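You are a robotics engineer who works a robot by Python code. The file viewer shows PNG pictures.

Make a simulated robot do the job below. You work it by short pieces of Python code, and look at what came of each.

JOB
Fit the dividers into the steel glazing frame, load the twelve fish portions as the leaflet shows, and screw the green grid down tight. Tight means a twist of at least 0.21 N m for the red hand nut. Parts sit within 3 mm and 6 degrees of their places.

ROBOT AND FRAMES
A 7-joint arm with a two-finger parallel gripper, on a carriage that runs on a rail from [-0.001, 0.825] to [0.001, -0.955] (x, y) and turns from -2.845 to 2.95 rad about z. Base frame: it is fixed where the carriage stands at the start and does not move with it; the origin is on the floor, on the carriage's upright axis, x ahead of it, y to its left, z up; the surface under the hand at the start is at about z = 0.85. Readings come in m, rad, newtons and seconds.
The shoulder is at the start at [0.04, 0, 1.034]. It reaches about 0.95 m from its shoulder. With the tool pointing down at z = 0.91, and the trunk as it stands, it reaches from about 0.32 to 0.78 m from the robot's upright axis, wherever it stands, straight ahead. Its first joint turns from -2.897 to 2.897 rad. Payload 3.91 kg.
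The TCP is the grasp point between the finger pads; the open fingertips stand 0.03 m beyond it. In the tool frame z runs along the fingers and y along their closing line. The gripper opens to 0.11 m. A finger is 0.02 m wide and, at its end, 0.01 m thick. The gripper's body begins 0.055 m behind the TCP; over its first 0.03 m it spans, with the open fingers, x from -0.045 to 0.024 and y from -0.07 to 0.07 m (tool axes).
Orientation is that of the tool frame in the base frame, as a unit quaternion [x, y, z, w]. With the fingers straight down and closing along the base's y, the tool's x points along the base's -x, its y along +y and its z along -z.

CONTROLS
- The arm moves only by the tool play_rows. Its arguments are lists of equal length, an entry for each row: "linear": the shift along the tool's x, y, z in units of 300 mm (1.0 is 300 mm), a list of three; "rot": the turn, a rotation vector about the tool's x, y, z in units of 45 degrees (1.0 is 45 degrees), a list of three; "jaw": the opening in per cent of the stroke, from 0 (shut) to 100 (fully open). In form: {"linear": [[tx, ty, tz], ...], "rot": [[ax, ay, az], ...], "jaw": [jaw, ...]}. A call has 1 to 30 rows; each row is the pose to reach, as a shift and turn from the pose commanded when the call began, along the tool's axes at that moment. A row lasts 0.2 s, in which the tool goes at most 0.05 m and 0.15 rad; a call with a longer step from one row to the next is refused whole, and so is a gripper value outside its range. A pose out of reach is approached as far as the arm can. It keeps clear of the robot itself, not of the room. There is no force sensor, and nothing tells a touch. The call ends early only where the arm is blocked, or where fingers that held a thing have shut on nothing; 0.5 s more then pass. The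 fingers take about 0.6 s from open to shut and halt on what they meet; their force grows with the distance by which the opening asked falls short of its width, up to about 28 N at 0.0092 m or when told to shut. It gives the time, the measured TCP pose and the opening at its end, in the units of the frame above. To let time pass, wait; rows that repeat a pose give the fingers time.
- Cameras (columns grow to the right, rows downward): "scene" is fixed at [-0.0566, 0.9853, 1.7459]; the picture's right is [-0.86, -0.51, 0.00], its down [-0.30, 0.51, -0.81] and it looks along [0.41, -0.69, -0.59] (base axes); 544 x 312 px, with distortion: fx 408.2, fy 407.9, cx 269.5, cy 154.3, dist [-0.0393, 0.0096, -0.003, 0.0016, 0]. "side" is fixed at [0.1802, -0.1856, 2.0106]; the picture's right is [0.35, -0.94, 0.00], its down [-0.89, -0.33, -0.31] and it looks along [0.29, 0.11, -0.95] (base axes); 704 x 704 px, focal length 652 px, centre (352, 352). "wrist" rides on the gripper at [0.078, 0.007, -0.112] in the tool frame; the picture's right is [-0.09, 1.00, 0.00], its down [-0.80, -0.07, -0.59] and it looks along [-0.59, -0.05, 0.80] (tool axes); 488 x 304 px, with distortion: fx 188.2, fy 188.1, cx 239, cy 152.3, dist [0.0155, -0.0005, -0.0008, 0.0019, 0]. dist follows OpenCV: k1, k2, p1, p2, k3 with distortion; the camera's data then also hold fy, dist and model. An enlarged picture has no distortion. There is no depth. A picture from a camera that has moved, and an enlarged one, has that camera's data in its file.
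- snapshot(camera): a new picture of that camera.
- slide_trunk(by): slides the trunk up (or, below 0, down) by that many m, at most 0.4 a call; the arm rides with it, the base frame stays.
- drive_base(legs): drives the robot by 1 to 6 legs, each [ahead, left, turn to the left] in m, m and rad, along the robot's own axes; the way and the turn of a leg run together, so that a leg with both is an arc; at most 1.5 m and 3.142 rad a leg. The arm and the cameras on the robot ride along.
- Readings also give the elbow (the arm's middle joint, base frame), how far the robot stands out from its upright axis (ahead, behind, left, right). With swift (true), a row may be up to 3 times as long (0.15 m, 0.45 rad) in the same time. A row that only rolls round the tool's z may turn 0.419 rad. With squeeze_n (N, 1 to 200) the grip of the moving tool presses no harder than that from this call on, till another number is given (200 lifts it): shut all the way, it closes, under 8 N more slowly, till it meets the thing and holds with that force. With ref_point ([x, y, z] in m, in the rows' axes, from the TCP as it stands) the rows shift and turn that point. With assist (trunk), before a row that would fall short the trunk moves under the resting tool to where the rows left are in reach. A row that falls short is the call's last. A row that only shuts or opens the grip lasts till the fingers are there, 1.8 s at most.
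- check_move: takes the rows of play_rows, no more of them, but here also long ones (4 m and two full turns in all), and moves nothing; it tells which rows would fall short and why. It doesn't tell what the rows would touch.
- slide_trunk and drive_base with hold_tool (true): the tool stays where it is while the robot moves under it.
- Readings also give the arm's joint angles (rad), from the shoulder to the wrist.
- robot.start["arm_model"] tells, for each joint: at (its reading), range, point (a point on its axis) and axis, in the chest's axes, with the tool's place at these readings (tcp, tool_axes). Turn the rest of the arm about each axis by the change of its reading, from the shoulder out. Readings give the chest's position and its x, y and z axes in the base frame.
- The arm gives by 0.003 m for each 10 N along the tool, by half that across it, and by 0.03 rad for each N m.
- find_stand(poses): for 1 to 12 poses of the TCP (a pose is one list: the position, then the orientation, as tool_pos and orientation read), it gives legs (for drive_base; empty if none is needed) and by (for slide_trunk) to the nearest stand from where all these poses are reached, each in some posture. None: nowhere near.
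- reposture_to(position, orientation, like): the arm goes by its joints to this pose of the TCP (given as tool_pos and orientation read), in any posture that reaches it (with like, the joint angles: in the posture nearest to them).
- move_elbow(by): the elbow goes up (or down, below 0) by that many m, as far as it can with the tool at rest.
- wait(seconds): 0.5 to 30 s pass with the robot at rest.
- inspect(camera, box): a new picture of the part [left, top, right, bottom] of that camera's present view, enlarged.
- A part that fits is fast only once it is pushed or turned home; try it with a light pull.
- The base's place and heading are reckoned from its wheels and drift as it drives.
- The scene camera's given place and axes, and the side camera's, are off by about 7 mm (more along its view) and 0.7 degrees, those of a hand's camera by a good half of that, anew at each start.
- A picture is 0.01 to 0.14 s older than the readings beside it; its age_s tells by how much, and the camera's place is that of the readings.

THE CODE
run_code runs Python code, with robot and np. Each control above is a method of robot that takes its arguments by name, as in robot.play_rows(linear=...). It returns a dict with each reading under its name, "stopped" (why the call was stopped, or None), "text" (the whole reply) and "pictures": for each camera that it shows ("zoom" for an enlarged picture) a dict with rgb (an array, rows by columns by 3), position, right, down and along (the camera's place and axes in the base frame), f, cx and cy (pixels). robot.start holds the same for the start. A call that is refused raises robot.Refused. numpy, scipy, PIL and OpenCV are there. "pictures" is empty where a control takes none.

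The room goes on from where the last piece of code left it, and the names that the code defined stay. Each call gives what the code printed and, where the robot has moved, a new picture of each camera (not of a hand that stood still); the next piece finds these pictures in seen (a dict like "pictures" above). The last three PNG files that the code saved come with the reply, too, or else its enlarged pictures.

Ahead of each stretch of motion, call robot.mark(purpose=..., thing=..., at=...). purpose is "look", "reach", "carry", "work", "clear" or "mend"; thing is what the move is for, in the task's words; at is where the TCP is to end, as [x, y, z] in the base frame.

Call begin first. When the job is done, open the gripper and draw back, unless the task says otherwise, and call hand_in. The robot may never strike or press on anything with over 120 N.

Request:
begin()

```text
The code runs in /workdir/runs/start0.
time: 0.0
tool_pos: [0.3165, -0.3248, 1.1134]
orientation: [0.0, 1.0, 0.0, -0.001]
gripper_width: 0.1101
joint angles: [0.539, 0.105, -0.356, 1.829, 0.038, 1.215, -0.908]
elbow: [0.0966, -0.0494, 1.4133]
trunk travel left (down, up): [-0.479, 0.111]
robot x, y, heading: [0.0052, -0.0003, -0.0]
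stands out: [0.369, 0.209, 1.035, 1.165]
chest position: [0.0001, -0.0014, 1.0343]
chest axes: [[1.0, 0.0, 0.0], [0.0, 1.0, 0.0], [0.0, 0.0, 1.0]]
at 0 s; pictures: scene, wrist, side
```

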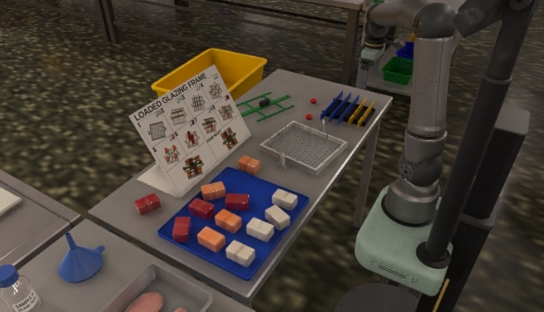

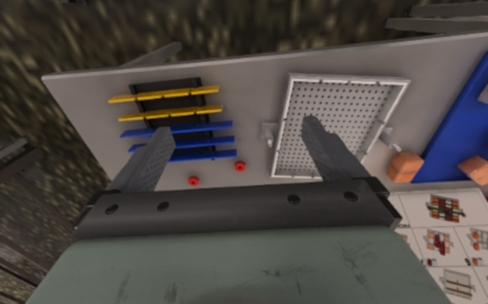

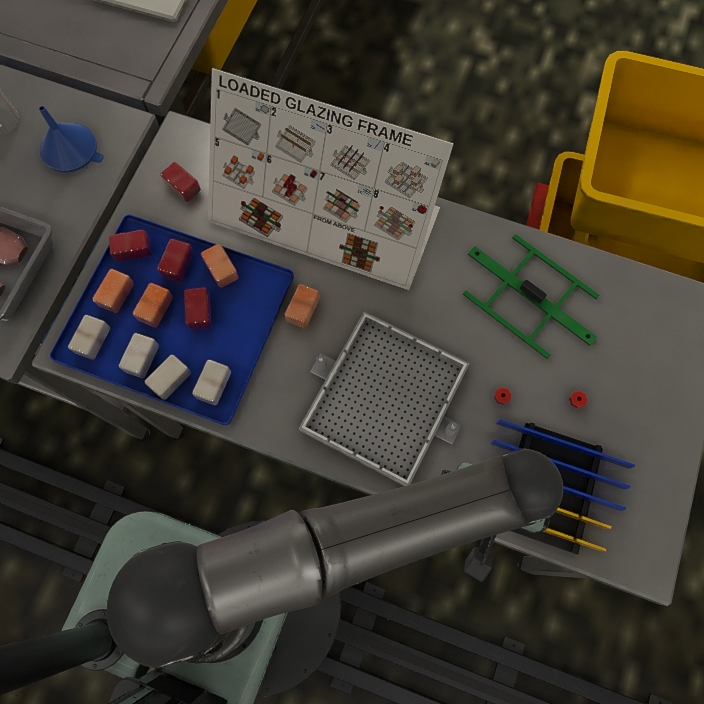

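```python
import cv2
from PIL import Image
def save(a,n): Image.fromarray(a).save(n)
print(robot.start.keys())
print(robot.start['arm_model'])
for k,p in robot.start['pictures'].items():
    print(k,{a:b for a,b in p.items() if a!='rgb'})
r=robot.inspect(camera='side',box=[205,60,455,300])
print(r['pictures']['zoom']['rgb'].shape)
r=robot.inspect(camera='scene',box=[125,60,255,200])
print(r['text'])
```

```text
dict_keys(['stopped', 'text', 'time', 'tool_pos', 'orientation', 'gripper_width', 'joint angles', 'elbow', 'trunk travel left (down, up)', 'robot x, y, heading', 'stands out', 'chest position', 'chest axes', 'pictures', 'arm_model'])
{'at': [0.53896, 0.10489, -0.35605, 1.82876, 0.03892, 1.21457, -0.9067], 'range': [[-2.86234, 2.86234], [-1.46608, 2.05949], [-2.56563, 2.56563], [0.03491, 2.56563], [-2.86234, 2.86234], [-2.00713, 2.00713], [-3.00197, 3.00197]], 'point': [[0.04, 0.0, -0.16], [0.04, 0.0, 0.0], [0.0503, -0.0061, 0.1134], [0.0977, -0.0498, 0.3742], [0.1735, -0.1443, 0.3694], [0.3149, -0.325, 0.2841], [0.3149, -0.325, 0.2141]], 'axis': [[0.0, 0.0, -1.0], [0.5132, 0.8583, 0.0], [0.0899, -0.0538, 0.9945], [0.7786, 0.6265, -0.0365], [0.5776, -0.7381, -0.3487], [0.7875, 0.6163, 0.0], [0.0001, -0.0001, -1.0]], 'slides': [False, False, False, False, False, False, False], 'tcp': [0.3149, -0.325, 0.0791], 'tool_axes': [[-1.0, 0.0001, -0.0001], [0.0001, 1.0, -0.0001], [0.0001, -0.0001, -1.0]]}
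scene {'position': array([-0.0566,  0.9853,  1.7459]), 'right': array([-0.8586, -0.5126,  0.    ]), 'down': array([-0.3038,  0.5089, -0.8054]), 'along': array([ 0.4128, -0.6916, -0.5927]), 'f': 408.2, 'cx': 269.5, 'cy': 154.3, 'fy': 407.9, 'dist': array([-0.0393,  0.0096, -0.003 ,  0.0016,  0.    ]), 'model': 'radial', 'age_s': 0.088}
wrist {'position': array([ 0.2358, -0.3176,  1.2251]), 'right': array([ 8.840e-02,  9.961e-01, -4.000e-04]), 'down': array([ 0.8003, -0.0708,  0.5954]), 'along': array([ 0.5929, -0.0529, -0.8035]), 'f': 188.2, 'cx': 239.0, 'cy': 152.3, 'fy': 188.1, 'dist': array([ 0.0155, -0.0005, -0.0008,  0.0019,  0.    ]), 'model': 'radial', 'age_s': 0.028}
side {'position': array([ 0.1802, -0.1856,  2.0106]), 'right': array([ 0.3515, -0.9362,  0.    ]), 'down': array([-0.8911, -0.3346, -0.3065]), 'along': array([ 0.287 ,  0.1077, -0.9519]), 'f': 651.9, 'cx': 352.0, 'cy': 352.0, 'age_s': 0.086}
(704, 704, 3)
2.22 times; it has an f, cx and cy of its own
at 0 s; pictures: 002_zoom.png, 003_zoom.png
```

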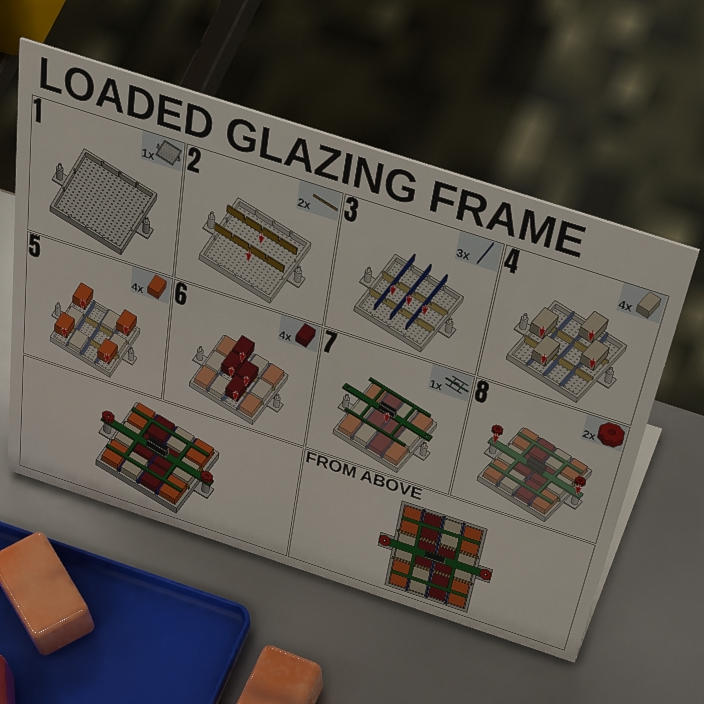

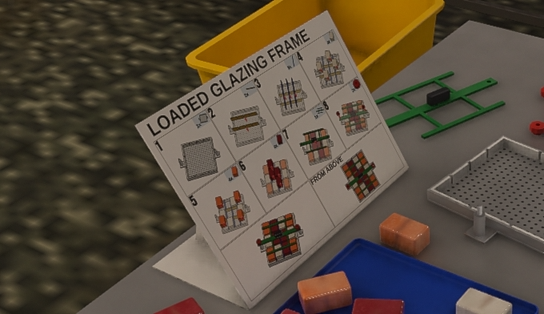

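```python
def zoom(cam,box,name=None,gain=1.0):
    p=robot.inspect(camera=cam,box=box)['pictures']['zoom']
    if name:
        save(np.clip(p['rgb'].astype(float)*gain,0,255).astype(np.uint8),name)
    return p
zoom('side',[325,215,395,285],'a.png',1.6)
zoom('side',[270,115,380,185],'b.png',1.6)
zoom('side',[370,145,440,215],'c.png',1.6)
```

```text
at 0 s; pictures: a.png, b.png, c.png
```

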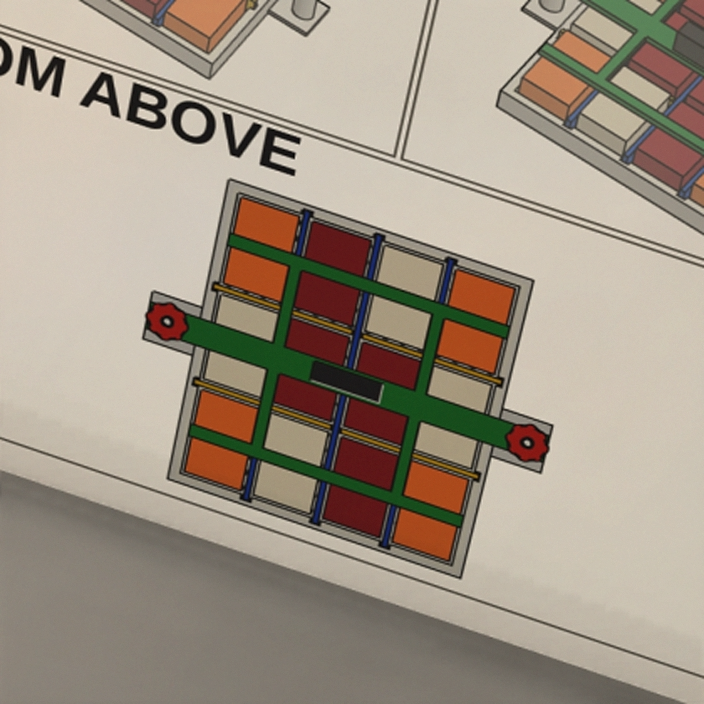

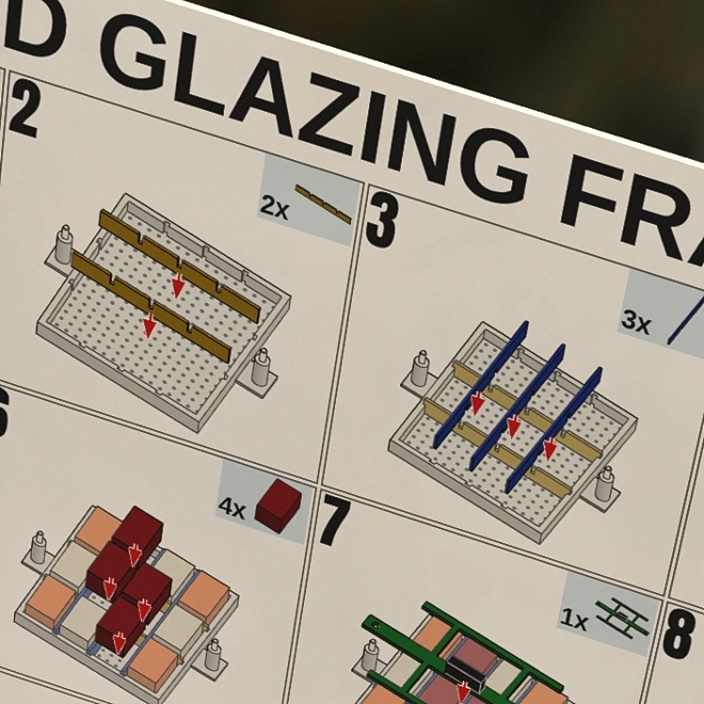

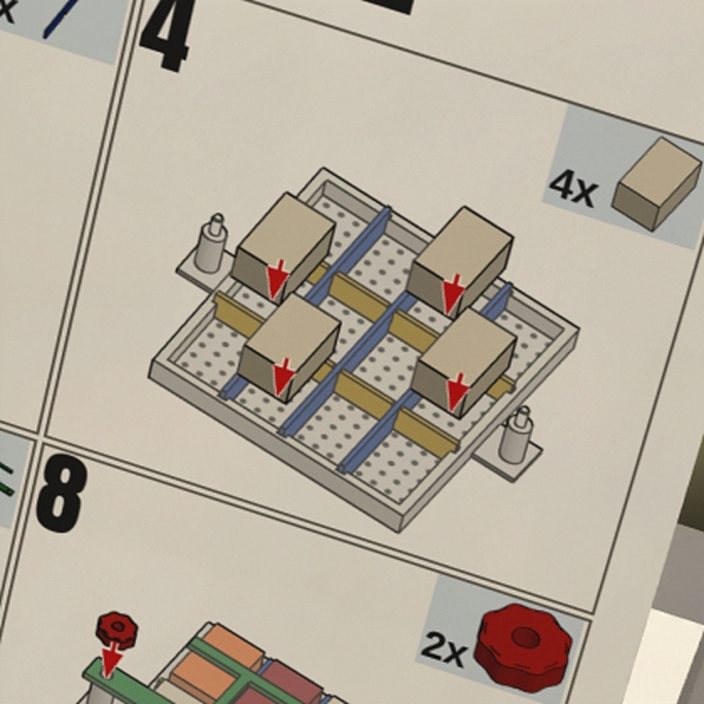

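```python
zoom('side',[212,130,317,215],'a.png',1.6)
zoom('side',[315,165,435,250],'b.png',1.6)
zoom('side',[225,180,295,250],'c.png',1.6)
```

```text
at 0 s; pictures: a.png, b.png, c.png
```

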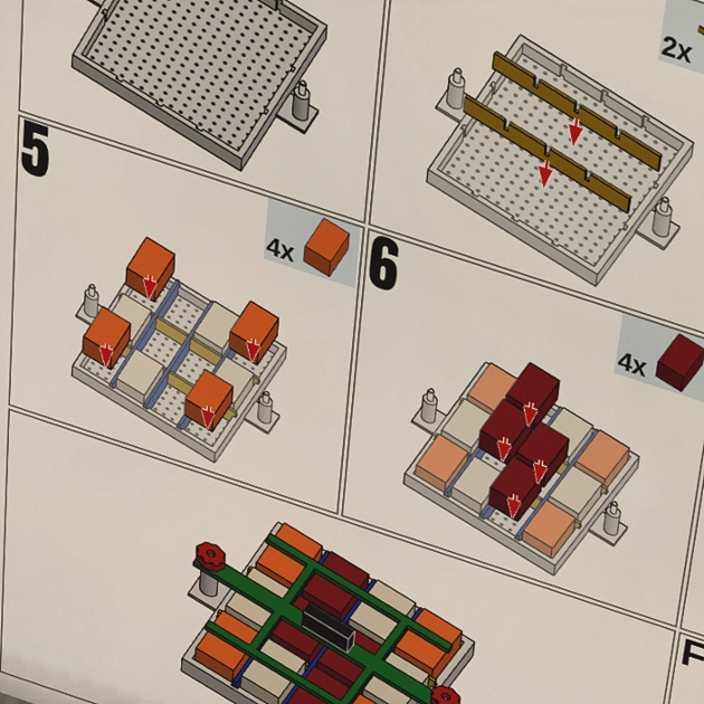

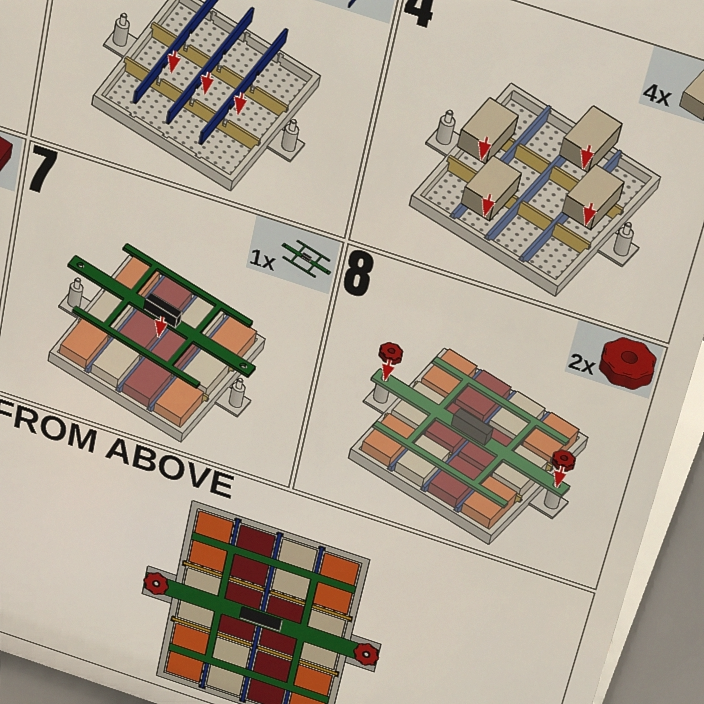

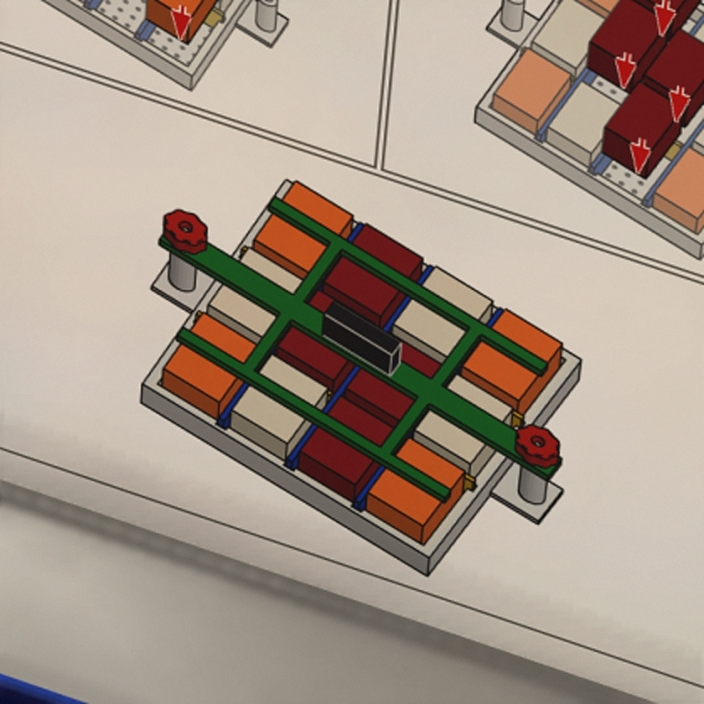

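```python
zf=zoom('side',[290,305,475,490],'a.png',1.4)
zr=zoom('side',[480,400,645,565],'b.png',1.6)
zg=zoom('side',[450,225,615,410],'c.png',1.6)
```

```text
at 0 s; pictures: a.png, b.png, c.png
```

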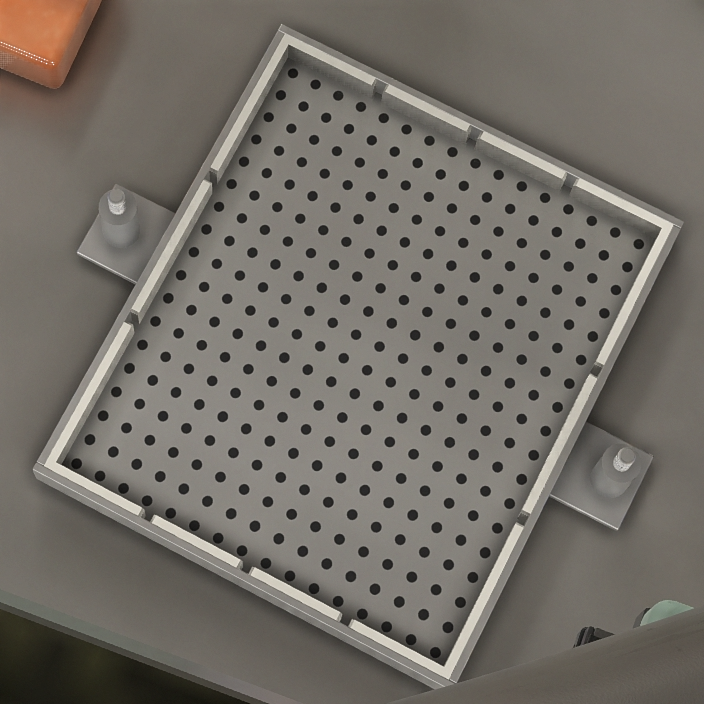

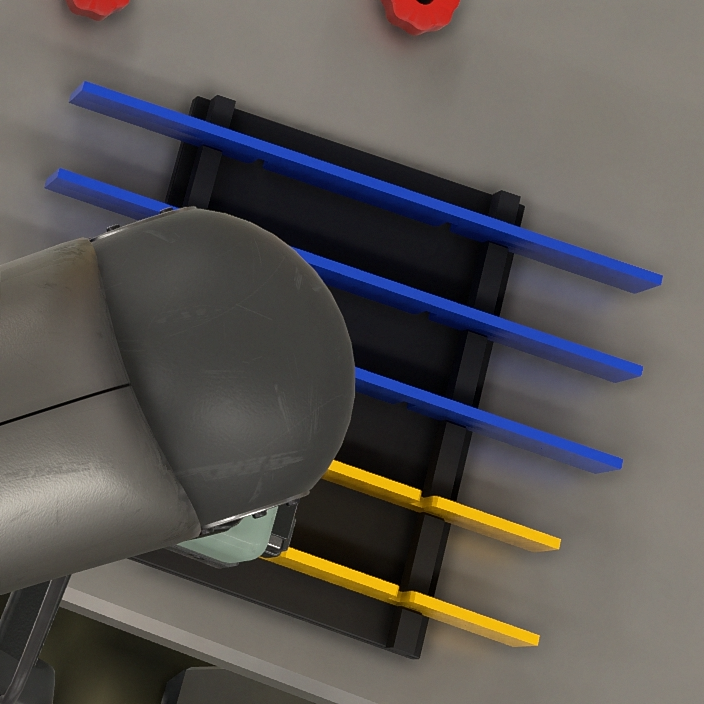

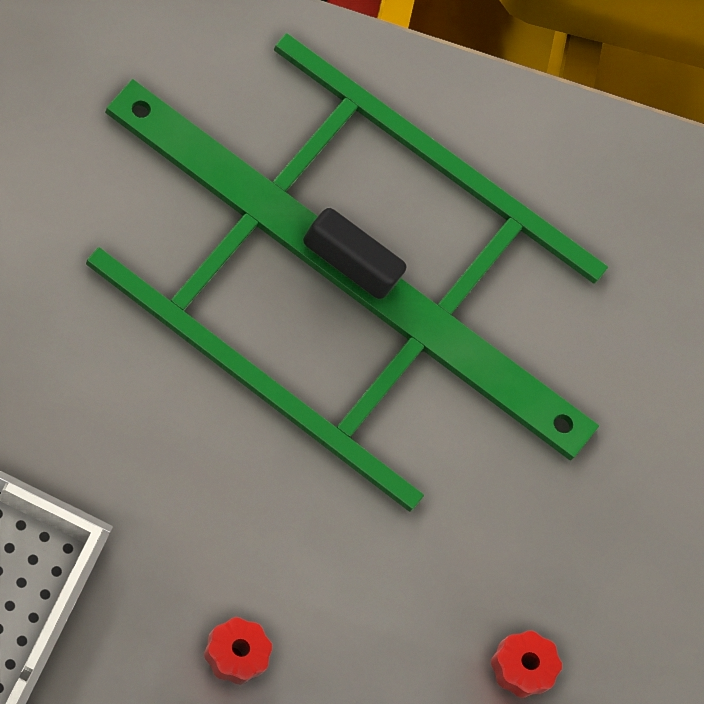

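```python
zsf=zoom('scene',[255,115,355,180],'a.png',1.4)
zsr=zoom('scene',[298,80,388,135],'b.png',1.6)
zwr=zoom('wrist',[95,65,255,195],'c.png',1.4)
```

```text
at 0 s; pictures: a.png, b.png, c.png
```

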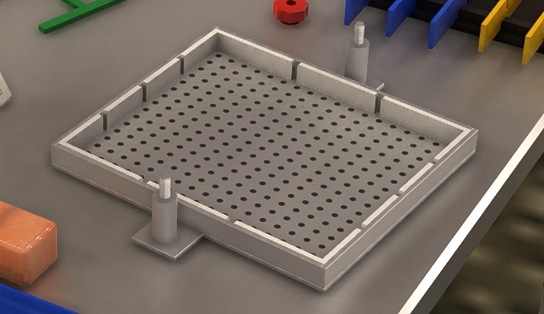

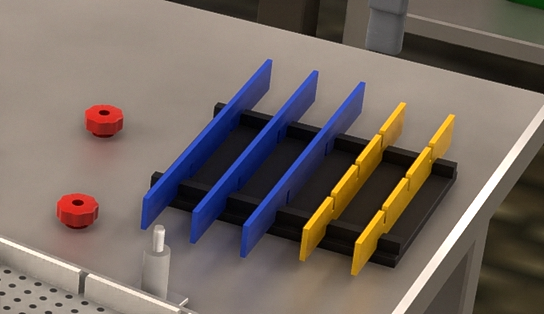

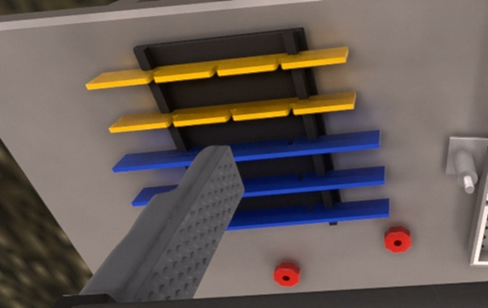

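```python
for p in (zf,zsf,zwr):
    print({a:b for a,b in p.items() if a!='rgb'},p['rgb'].shape)
def up(p,name,s=2,gain=1.4):
    a=cv2.resize(p['rgb'],None,fx=s,fy=s,interpolation=cv2.INTER_CUBIC)
    save(np.clip(a.astype(float)*gain,0,255).astype(np.uint8),name)
zwf=zoom('wrist',[250,65,420,190]); up(zwf,'a.png',2,1.2)
z=zoom('wrist',[255,65,335,115]); up(z,'b.png',2,1.2)
z=zoom('wrist',[230,110,320,190]); up(z,'c.png',2,1.2)
```

```text
{'position': array([ 0.1802, -0.1856,  2.0106]), 'right': array([ 0.3515, -0.9362,  0.    ]), 'down': array([-0.8911, -0.3346, -0.3065]), 'along': array([ 0.287 ,  0.1077, -0.9519]), 'f': 2480.7, 'cx': 235.9, 'cy': 178.9, 'age_s': 0.086} (704, 704, 3)
{'position': array([-0.0566,  0.9853,  1.7459]), 'right': array([-0.8586, -0.5126,  0.    ]), 'down': array([-0.3038,  0.5089, -0.8054]), 'along': array([ 0.4128, -0.6916, -0.5927]), 'f': 1963.2, 'cx': 100.9, 'cy': 189.2, 'age_s': 0.088} (314, 544, 3)
{'position': array([ 0.2358, -0.3176,  1.2251]), 'right': array([ 8.840e-02,  9.961e-01, -4.000e-04]), 'down': array([ 0.8003, -0.0708,  0.5954]), 'along': array([ 0.5929, -0.0529, -0.8035]), 'f': 447.5, 'cx': 395.3, 'cy': 206.5, 'age_s': 0.028} (308, 488, 3)
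at 0 s; pictures: a.png, b.png, c.png
```

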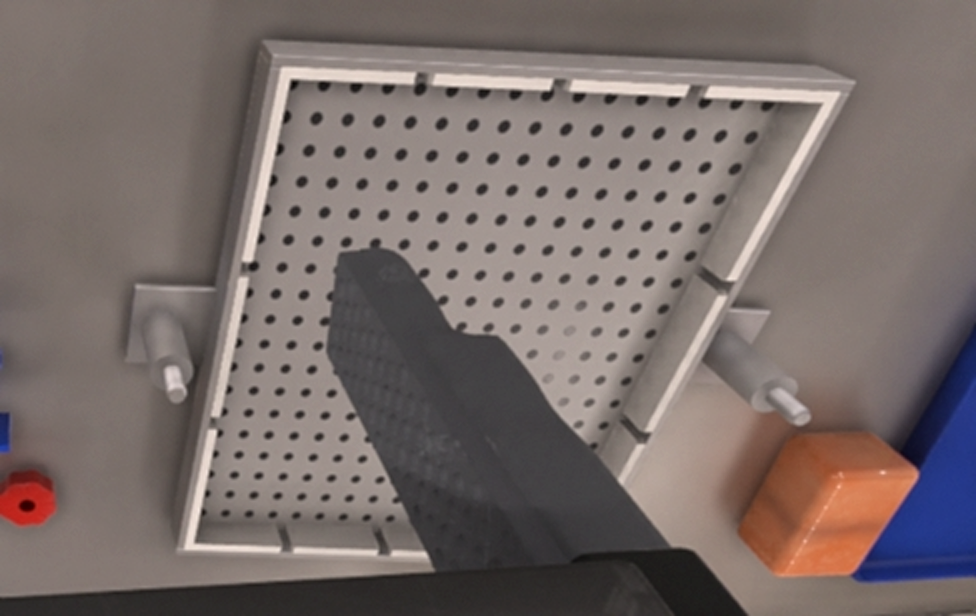

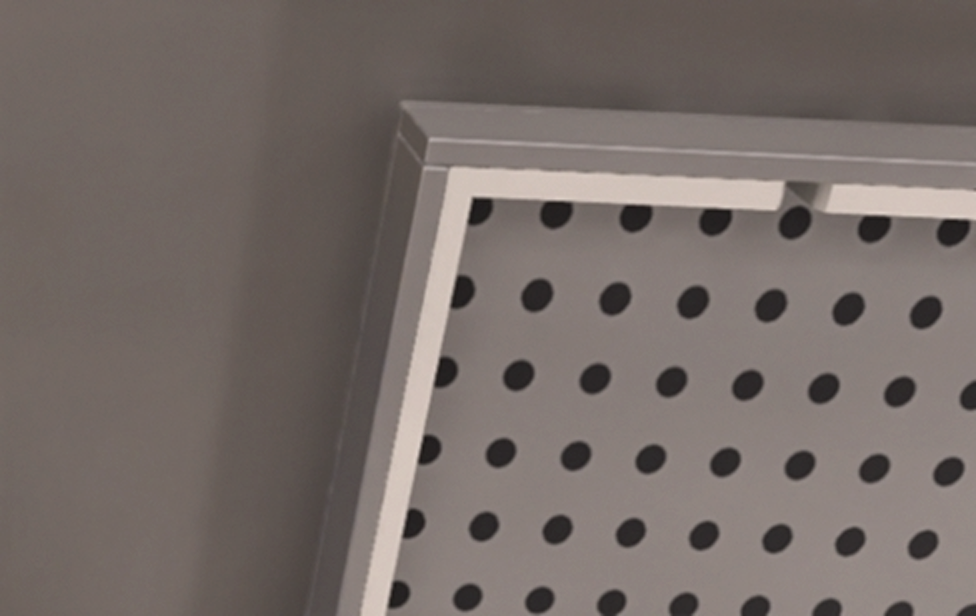

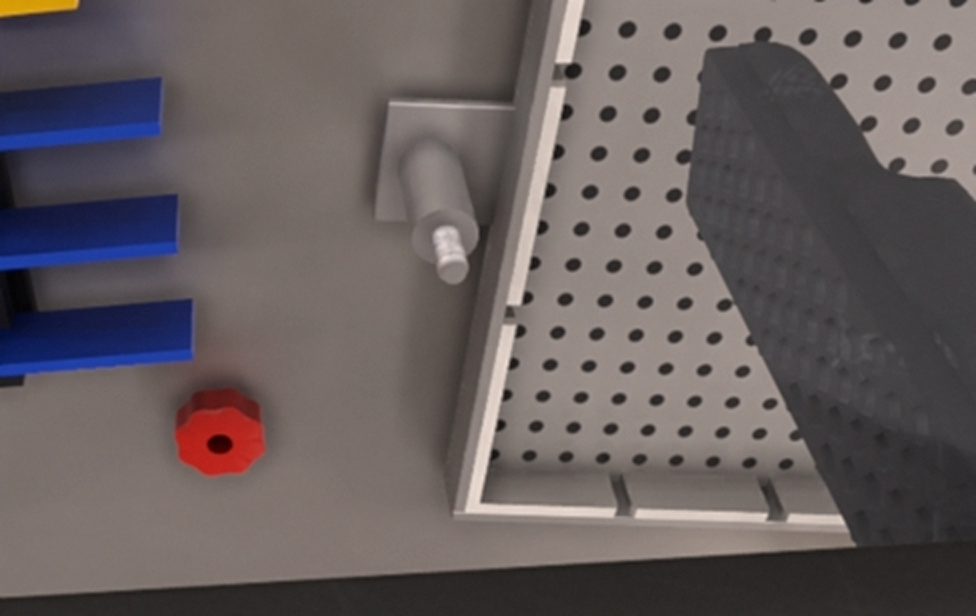

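```python
from scipy.spatial.transform import Rotation as Rot
from scipy.optimize import least_squares
from scipy import ndimage as ndi
np.set_printoptions(precision=4,suppress=True,linewidth=160)
CORR={'side':np.zeros(6),'scene':np.zeros(6),'wrist':np.zeros(6)}
def zoom(cam,box,name=None,gain=1.0,s=1):
    p=robot.inspect(camera=cam,box=[float(b) for b in box])['pictures']['zoom']
    p['cam']=cam
    if name: up(p,name,s,gain)
    return p
def campose(p,corr=None):
    c=(corr or CORR)[p['cam']]
    R=np.array([p['right'],p['down'],p['along']]).T
    u,_,vt=np.linalg.svd(R); R=u@vt
    return R@Rot.from_rotvec(c[3:]).as_matrix(), np.array(p['position'])+R@c[:3]
def proj(p,X,corr=None):
    R,t=campose(p,corr); Y=(np.atleast_2d(X)-t)@R
    return np.c_[p['f']*Y[:,0]/Y[:,2]+p['cx']-0.5,p['f']*Y[:,1]/Y[:,2]+p['cy']-0.5]
def ray(p,uv,corr=None):
    R,t=campose(p,corr); uv=np.atleast_2d(uv).astype(float)
    d=np.c_[(uv[:,0]+0.5-p['cx'])/p['f'],(uv[:,1]+0.5-p['cy'])/p['f'],np.ones(len(uv))]@R.T
    return t,d/np.linalg.norm(d,axis=1)[:,None]
def back(p,uv,z,corr=None):
    t,d=ray(p,uv,corr); return t+d*((z-t[2])/d[:,2])[:,None]
def tri(obs):
    A=np.zeros((3,3));b=np.zeros(3)
    for p,uv in obs:
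        t,d=ray(p,uv); M=np.eye(3)-np.outer(d[0],d[0]); A+=M;b+=M@t
    X=np.linalg.solve(A,b)
    return X,[np.round(proj(p,X)[0]-uv,1) for p,uv in obs]
def dots(p,k=21,amin=6,amax=600):
    g=p['rgb'].astype(np.float32).mean(2); g=cv2.GaussianBlur(g,(0,0),0.6)
    bg=cv2.morphologyEx(g,cv2.MORPH_CLOSE,cv2.getStructuringElement(cv2.MORPH_ELLIPSE,(k,k)))
    r=1-g/np.maximum(bg,1)
    lab,n=ndi.label(r>0.35); out=[]
    for i,s in enumerate(ndi.find_objects(lab)):
        m=lab[s]==i+1; a=m.sum()
        if a<amin or a>amax: continue
        if s[0].start<2 or s[1].start<2 or s[0].stop>g.shape[0]-2 or s[1].stop>g.shape[1]-2: continue
        s2=(slice(s[0].start-2,s[0].stop+2),slice(s[1].start-2,s[1].stop+2))
        m=ndi.binary_dilation(lab[s2]==i+1); w=np.clip(r[s2]-0.12,0,0.45)*m
        yy,xx=np.mgrid[s2]
        out.append([(w*xx).sum()/w.sum(),(w*yy).sum()/w.sum(),a])
    return np.array(out)
for p,c in ((zf,'side'),(zr,'side'),(zg,'side'),(zsf,'scene'),(zsr,'scene'),(zwr,'wrist'),(zwf,'wrist')): p['cam']=c
d=dots(zf); d=d[(d[:,2]>65)&(d[:,2]<110)]
print(len(d))
print(back(zf,[[292,73],[639,244],[435,652],[76,464]],0.853))
# corners outer top
print(back(zf,[[281,25],[683,223],[455,683],[33,467]],0.87))
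print(back(zwf,np.array([[272,55],[855,82],[177,550]])/2,0.87))
print(back(zsf,[[52,146],[217,27],[478,130],[326,265]],0.87))
print(tri([(zf,[683,223]),(zsf,[217,27]),(zwf,[177/2,550/2])]))
print(tri([(zf,[33,467]),(zsf,[326,265]),(zwf,[855/2,82/2])]))
print(tri([(zf,[455,683]),(zsf,[478,130]),(zwf,[272/2,55/2])]))
```

```text
279
[[ 0.5906 -0.0616  0.853 ]
 [ 0.5668 -0.25    0.853 ]
 [ 0.3465 -0.2217  0.853 ]
 [ 0.3699 -0.0339  0.853 ]]
[[ 0.6063 -0.0496  0.87  ]
 [ 0.5786 -0.2657  0.87  ]
 [ 0.3341 -0.2342  0.87  ]
 [ 0.3588 -0.0179  0.87  ]]
[[ 0.3364 -0.2344  0.87  ]
 [ 0.3653 -0.0176  0.87  ]
 [ 0.5842 -0.2662  0.87  ]]
[[ 0.6144 -0.0655  0.87  ]
 [ 0.5872 -0.2859  0.87  ]
 [ 0.3389 -0.2553  0.87  ]
 [ 0.3678 -0.0404  0.87  ]]
(array([ 0.5754, -0.2664,  0.8816]), [array([ 3.6, -0.6]), array([1.9, 2.5]), array([1.4, 1.7])])
(array([ 0.3599, -0.0234,  0.882 ]), [array([ 9.9, -3.2]), array([0.9, 3.1]), array([ 6.9, -2. ])])
(array([ 0.3326, -0.2357,  0.8832]), [array([4.5, 0.9]), array([-0.1,  0.7]), array([ 2.6, -0.3])])
at 0 s; pictures: none, as the robot has not moved
```

```python
def index_dots(p,seed_ij,seed_uv,k=21,amin=4,amax=900,tol=0.25):
    d=dots(p,k,amin,amax)
    H,_=cv2.findHomography(np.float32(seed_uv),np.float32(seed_ij))
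    for it,tl in enumerate([tol,tol,0.12,0.06,0.04]):
        ij=cv2.perspectiveTransform(d[None,:,:2],H)[0]; r=np.round(ij)
        ok=(np.linalg.norm(ij-r,axis=1)<tl)&(r[:,0]>=0)&(r[:,0]<=17)&(r[:,1]>=0)&(r[:,1]<=15)
        if it>=2:
            Hi=np.linalg.inv(H); f=lambda a:cv2.perspectiveTransform(a[None],Hi)[0]
            e1=f(r+[.01,0])-f(r);e2=f(r+[0,.01])-f(r); ar=np.abs(e1[:,0]*e2[:,1]-e1[:,1]*e2[:,0])*1e4
            q=d[:,2]/ar; m=np.median(q[ok]); ok&=(np.abs(q/m-1)<0.2)
        H,_=cv2.findHomography(d[ok,:2],r[ok])
    ok&=(r[:,0]>=1)&(r[:,0]<=16)&(r[:,1]>=1)&(r[:,1]<=14)
    return r[ok],d[ok,:2],H
# i along +x (0 near), j along +y (0 right)
ij,uv,H=index_dots(zf,[[17,15],[17,0],[0,0],[0,15]],[[292,73],[639,244],[435,652],[76,464]])
DOT=[(zf,ij,uv)]; print(len(ij))
def show_idx(p,ij,uv,name,s=2):
    a=cv2.resize(p['rgb'],None,fx=s,fy=s,interpolation=cv2.INTER_CUBIC).copy()
    for (i,j),q in zip(ij,uv):
        c=tuple(int(v) for v in (q+.5)*s); cv2.circle(a,c,2,(255,0,0),-1)
        if i%5==1 and j%4==1: cv2.putText(a,'%d,%d'%(i,j),c,0,0.45,(255,255,0),1)
    save(a,name)
ij,uv,H=index_dots(zwf,[[1,1],[1,15],[5,1],[5,15]],np.array([[316,119],[751,137],[288,241],[689,257]])/2,k=13)
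DOT.append((zwf,ij,uv)); print(len(ij)); show_idx(zwf,ij,uv,'a.png')
print(cv2.perspectiveTransform(np.float64([[[0,0],[17,0],[0,15],[17,15]]]),np.linalg.inv(H))*2)
zsf=zoom('scene',[258,120,349,173],'b.png',1.3,2)
```

```text
224
126
[[[291.2228  83.2256]
  [200.7085 511.6301]
  [766.5912 104.2521]
  [553.01   523.4418]]]
at 0 s; pictures: a.png, b.png
```

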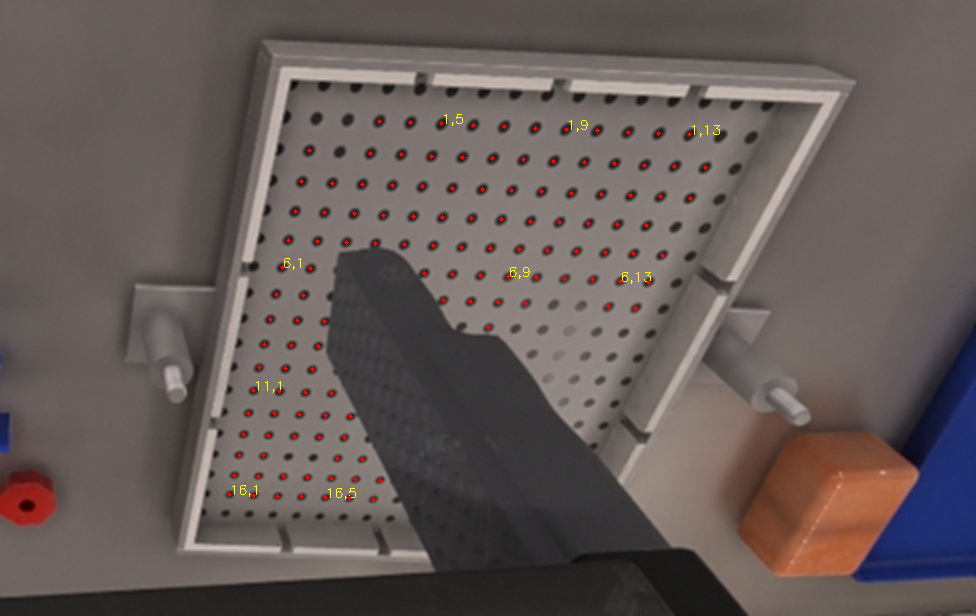

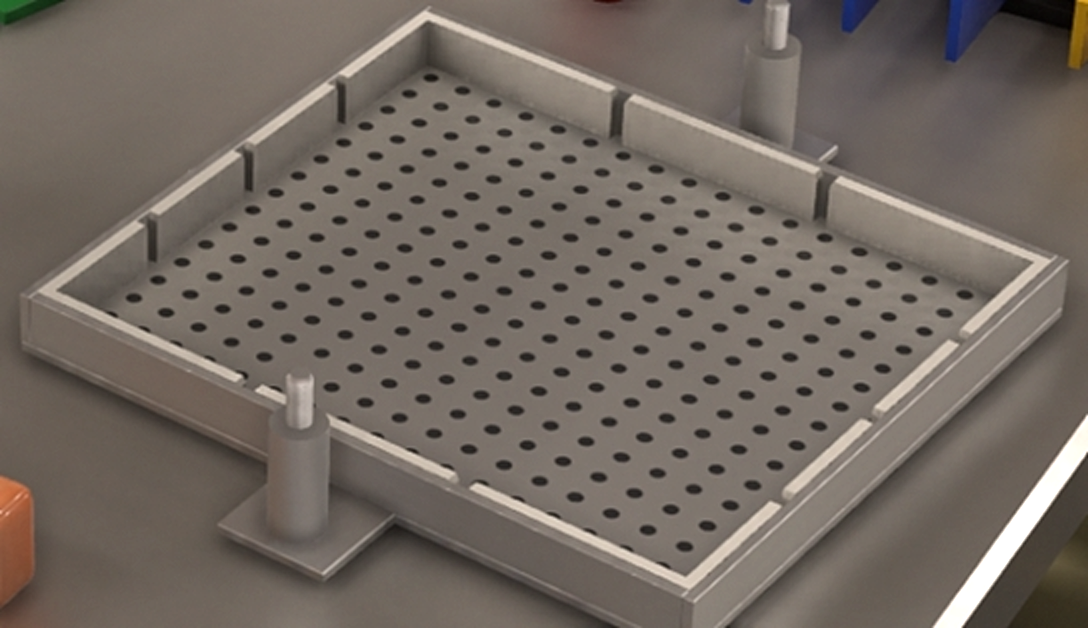

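```python
ij,uv,H=index_dots(zsf,[[17,0],[17,13],[1,0],[1,13]],np.array([[431,77],[133,298],[965,295],[684,546]])/2,k=13)
DOT.append((zsf,ij,uv)); print(len(ij))
# extra tie points: list of [(pic,uv),...]
TIE={'nutL':[(zg,[240.5,647.5]),(zsr,[78,202]),(zwr,[398,241.5])],
     'nutR':[(zg,[530,661]),(zsr,[104,113]),(zwr,[285.5,277.5])]}
FR=np.array([0.468,-0.142,0.858,-0.125,0.013,0.0126])
def dotX(fr,ij):
    c,s=np.cos(fr[3]),np.sin(fr[3]); a=(ij[:,0]-8.5)*fr[4]; b=(ij[:,1]-7.5)*fr[5]
    return np.c_[fr[0]+c*a-s*b,fr[1]+s*a+c*b,np.full(len(a),fr[2])]
def bundle(verbose=True):
    global FR,TX
    keys=list(TIE)
    x0=np.r_[CORR['side'],CORR['scene'],CORR['wrist'],FR,np.concatenate([tri(TIE[k])[0] for k in keys])]
    def res(x):
        c={'side':x[:6],'scene':x[6:12],'wrist':x[12:18]}; r=[]
        sg=np.r_[.004,.004,.008,.007,.007,.007]
        r+=[x[:6]/sg,x[6:12]/sg,x[12:18]/(sg*.55)]
        for p,ij,uv in DOT: r.append(((proj(p,dotX(x[18:24],ij),c)-uv)/0.5).ravel())
        for n,k in enumerate(keys):
            for p,uv in TIE[k]: r.append(((proj(p,x[24+3*n:27+3*n],c)-uv)/0.8).ravel())
        return np.concatenate(r)
    s=least_squares(res,x0,x_scale=1e-3); x=s.x
    CORR.update({'side':x[:6],'scene':x[6:12],'wrist':x[12:18]}); FR=x[18:24]
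    sd=np.sqrt(np.diag(np.linalg.inv(s.jac.T@s.jac)))
    TX={k:x[24+3*n:27+3*n] for n,k in enumerate(keys)}
    if verbose:
        print(CORR); print('FR',FR*1000,sd[18:24]*1000); print(TX)
        for p,ij,uv in DOT: print(p['cam'],np.abs(proj(p,dotX(FR,ij))-uv).mean(0))
        for k in keys: print(k,tri(TIE[k]))
bundle()
```

```text
207
{'side': array([ 0.0002, -0.0021,  0.0026,  0.0003,  0.0022,  0.0026]), 'scene': array([-0.0001, -0.0003, -0.0002, -0.0055, -0.0013,  0.0052]), 'wrist': array([-0.0002, -0.0006, -0.0013,  0.0025,  0.001 , -0.0018])}
FR [ 471.2548 -143.3464  855.4614 -129.3659   13.0311   12.5779] [2.8615 2.0662 3.6212 2.4058 0.0626 0.0585]
{'nutL': array([ 0.5469, -0.3422,  0.866 ]), 'nutR': array([ 0.5889, -0.4729,  0.8651])}
side [0.0219 0.0383]
wrist [0.0219 0.032 ]
scene [0.0365 0.0279]
nutL (array([ 0.5466, -0.342 ,  0.866 ]), [array([-1. ,  0.8]), array([-0. ,  0.5]), array([-0.4,  0.7])])
nutR (array([ 0.5889, -0.473 ,  0.8651]), [array([0.3, 0.1]), array([-0.1, -0.2]), array([ 0.2, -0.2])])
at 0 s; pictures: none, as the robot has not moved
```

```python
def Rz(a): return Rot.from_euler('z',a).as_matrix()
def plane(p,o,eu,ev,ur,vr,ppm=8,gain=1.4,tick=10,grid=False):
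    # image columns along eu (mm range ur), rows along ev (from vr[0] to vr[1])
    nu=int(abs(ur[1]-ur[0])*ppm); nv=int(abs(vr[1]-vr[0])*ppm)
    U,V=np.meshgrid(np.linspace(ur[0],ur[1],nu+1),np.linspace(vr[0],vr[1],nv+1))
    X=np.array(o)+U.reshape(-1,1)*1e-3*np.array(eu)+V.reshape(-1,1)*1e-3*np.array(ev)
    out=np.zeros(U.shape+(3,),np.float32)
    for q in (p if isinstance(p,list) else [p]):
        uv=proj(q,X).reshape(U.shape+(2,)).astype(np.float32)
        a=cv2.remap(q['rgb'],uv[...,0],uv[...,1],cv2.INTER_CUBIC)
        m=(uv[...,0]>1)&(uv[...,1]>1)&(uv[...,0]<q['rgb'].shape[1]-2)&(uv[...,1]<q['rgb'].shape[0]-2)
        out[m]=a[m]
    out=np.clip(out*gain,0,255).astype(np.uint8)
    if tick:
        for u in np.arange(np.ceil(min(ur)/tick)*tick,max(ur)+.01,tick):
            x=int(round((u-ur[0])/(ur[1]-ur[0])*nu)); cv2.line(out,(x,0),(x,8),(0,255,255),1); cv2.putText(out,'%g'%u,(x-10,20),0,0.35,(0,255,255),1)
            if grid: out[::6,x]=(0,255,255)
        for v in np.arange(np.ceil(min(vr)/tick)*tick,max(vr)+.01,tick):
            y=int(round((v-vr[0])/(vr[1]-vr[0])*nv)); cv2.line(out,(0,y),(8,y),(0,255,255),1); cv2.putText(out,'%g'%v,(10,y+4),0,0.35,(0,255,255),1)
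            if grid: out[y,::6]=(0,255,255)
    return out
def F(a,b,h=0): return FR[:3]+Rz(FR[3])@np.array([a,b,h])*1e-3
def toF(X): return (np.array(X)-FR[:3])@Rz(FR[3])*1e3
SF=[zoom('side',b) for b in ([295,305,412,422],[360,320,477,437],[295,375,412,492],[360,375,477,492])]
print(toF(tri([(zf,[683,223]),(zsf,[428/2,7/2]),(zwf,[177/2,550/2])])[0]))
print(toF(tri([(zf,[33,467]),(zsf,[692/2,600/2]),(zwf,[855/2,82/2])])[0]))
print(toF(tri([(zf,[455,683]),(zsf,[1069/2,261/2]),(zwf,[272/2,55/2])])[0]))
ex,ey,ez=Rz(FR[3]).T
save(plane(SF,F(0,0,20),-ey,ex,(-150,150),(130,-130),4,grid=False),'a.png')
save(plane(zsf,F(0,-101,0),ex,ez,(125,-125),(60,-10),5,grid=True),'b.png')
save(plane(zsf,F(117,0,0),-ey,ez,(-110,110),(40,-10),5,grid=True),'c.png')
```

```text
[ 123.2213 -108.3046   16.9522]
[-124.5482  108.4349   17.6716]
[-123.785  -108.535    16.6508]
at 0 s; pictures: a.png, b.png, c.png
```

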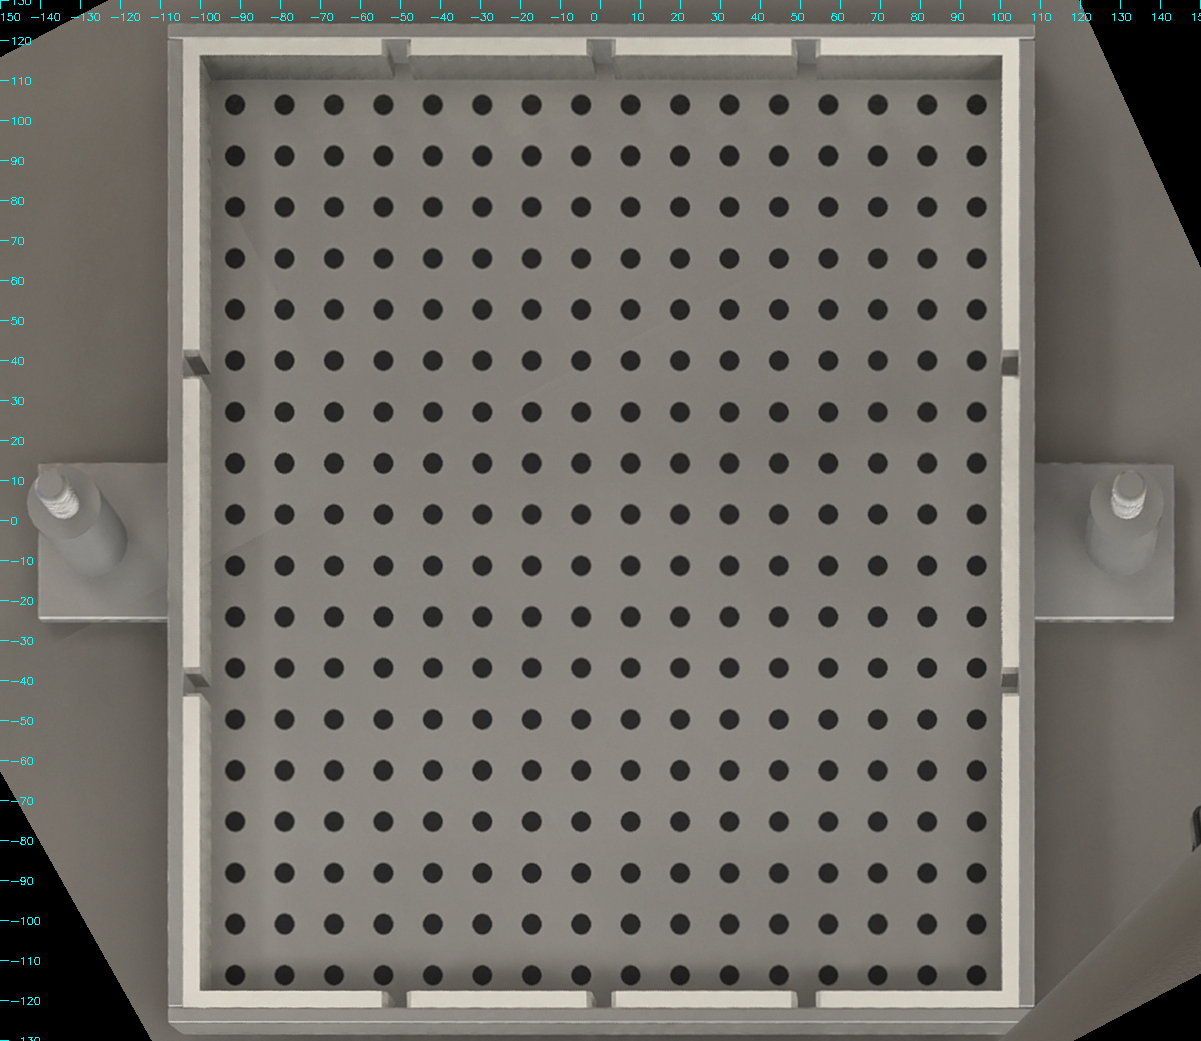

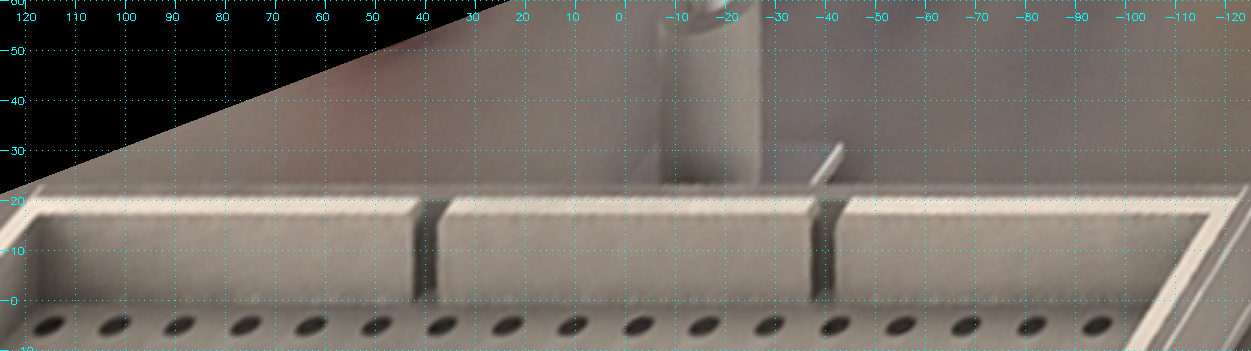

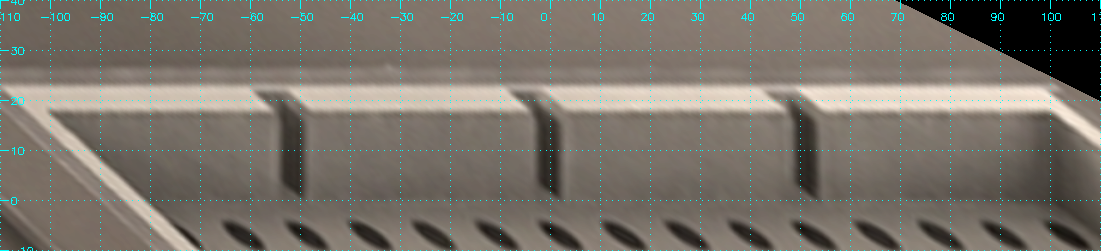

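```python
WR=[zoom('wrist',b) for b in ([100,80,181,131],[165,75,246,126],[110,115,191,166],[170,115,251,166])]
SR=[zoom('side',b) for b in ([480,400,597,517],[530,445,647,562])]
up(WR[0],'a.png',2); up(WR[1],'b.png',2); up(zsr,'c.png',2,1.6)
```

```text
at 0 s; pictures: a.png, b.png, c.png
```

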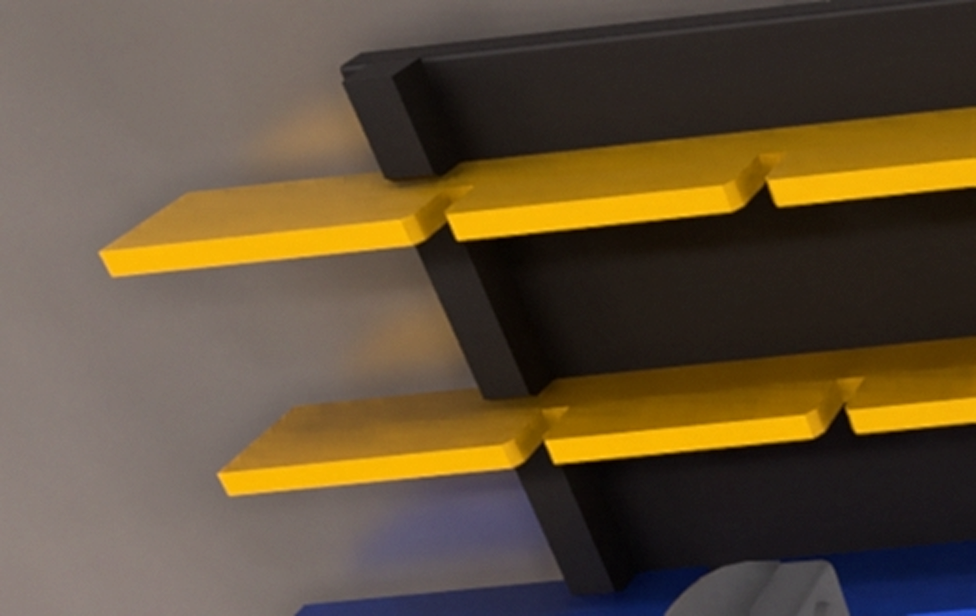

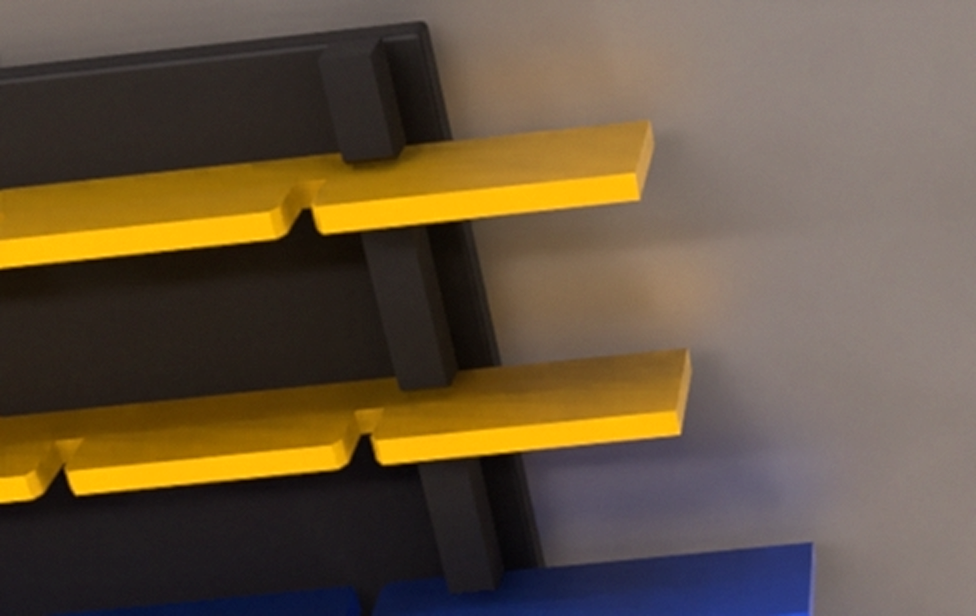

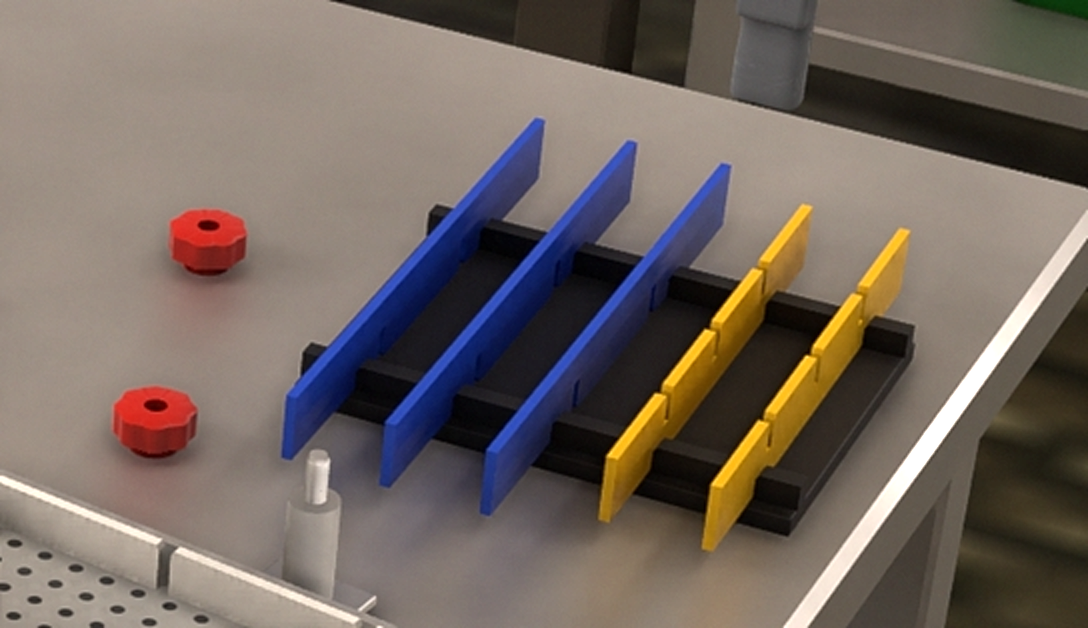

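```python
h2=lambda u,v:[(u+.5)/2-.5,(v+.5)/2-.5]
T={}
T['y1R']=[(WR[0],h2(105,263.5)),(zsr,h2(904,230)),(zr,[538.5,641])]
T['y2R']=[(WR[0],h2(223.5,485)),(zsr,h2(807,206)),(zr,[559.5,544.5])]
T['y1L']=[(WR[1],h2(637.5,186)),(zsr,h2(716,487))]
T['y2L']=[(WR[1],h2(680,422)),(zsr,h2(611.5,459))]
T['y1Lb']=[(WR[1],h2(650,121)),(zsr,h2(712,551))]
T['y2Lb']=[(WR[1],h2(688,348)),(zsr,h2(609,522))]
T['b1R']=[(zsr,h2(726,164)),(zr,[622,463.5]),(zwr,[113.5,168.5])]
T['b2R']=[(zsr,h2(632,141)),(zr,[642,371]),(zwr,[133,204])]
T['b3R']=[(zsr,h2(540,119)),(zr,[662,280])]
T['b3L']=[(zsr,h2(291.5,396)),(zr,[84,85.5]),(zwr,[388.5,215])]
T['b2L']=[(zsr,h2(390,423)),(zr,[59.5,173]),(zwr,[384,182.5])]
T['b1L']=[(zsr,h2(491,451)),(zwr,[379.5,147])]
for k in T: print(k,tri(T[k]))
save(plane(SR,[0.44,-0.48,0.881],[0,-1,0],[1,0,0],(-140,140),(95,-95),4.5,grid=True),'a.png')
save(plane([zwr]+WR,[0.44,-0.48,0.881],[0,-1,0],[1,0,0],(-140,140),(95,-95),4.5,grid=True),'b.png')
```

```text
y1R (array([ 0.3478, -0.5743,  0.8823]), [array([ 1.2, -0.1]), array([ 0.5, -0.1]), array([ 0.6, -0.5])])
y2R (array([ 0.386 , -0.5733,  0.8825]), [array([ 0.8, -0.8]), array([ 0.2, -0.2]), array([ 0.5, -0.5])])
y1L (array([ 0.3438, -0.3659,  0.8826]), [array([-0. , -0.1]), array([-0., -0.])])
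y2L (array([ 0.382 , -0.3648,  0.8826]), [array([-0. , -0.3]), array([-0.1, -0.1])])
y1Lb (array([ 0.3419, -0.3659,  0.8568]), [array([-0., -0.]), array([-0., -0.])])
y2Lb (array([ 0.3799, -0.3651,  0.8569]), [array([-0. , -0.1]), array([-0., -0.])])
b1R (array([ 0.4244, -0.5891,  0.882 ]), [array([0.1, 0.7]), array([-0.8,  0.7]), array([-0.4,  0.9])])
b2R (array([ 0.4629, -0.588 ,  0.8826]), [array([-0.1,  0.2]), array([-0.9, -0.5]), array([-0.6,  0.1])])
b3R (array([ 0.5012, -0.5879,  0.8823]), [array([-0., -0.]), array([-0. ,  0.1])])
b3L (array([ 0.4964, -0.3468,  0.8829]), [array([-0.1, -0.1]), array([-0.1, -0.1]), array([-0. , -0.1])])
b2L (array([ 0.4583, -0.3474,  0.8831]), [array([ 0.1, -0.2]), array([-0.4, -1. ]), array([-0.2, -0.4])])
b1L (array([ 0.4206, -0.3474,  0.8837]), [array([-0.8, -0.7]), array([-0.1, -0.9])])
at 0 s; pictures: a.png, b.png
```

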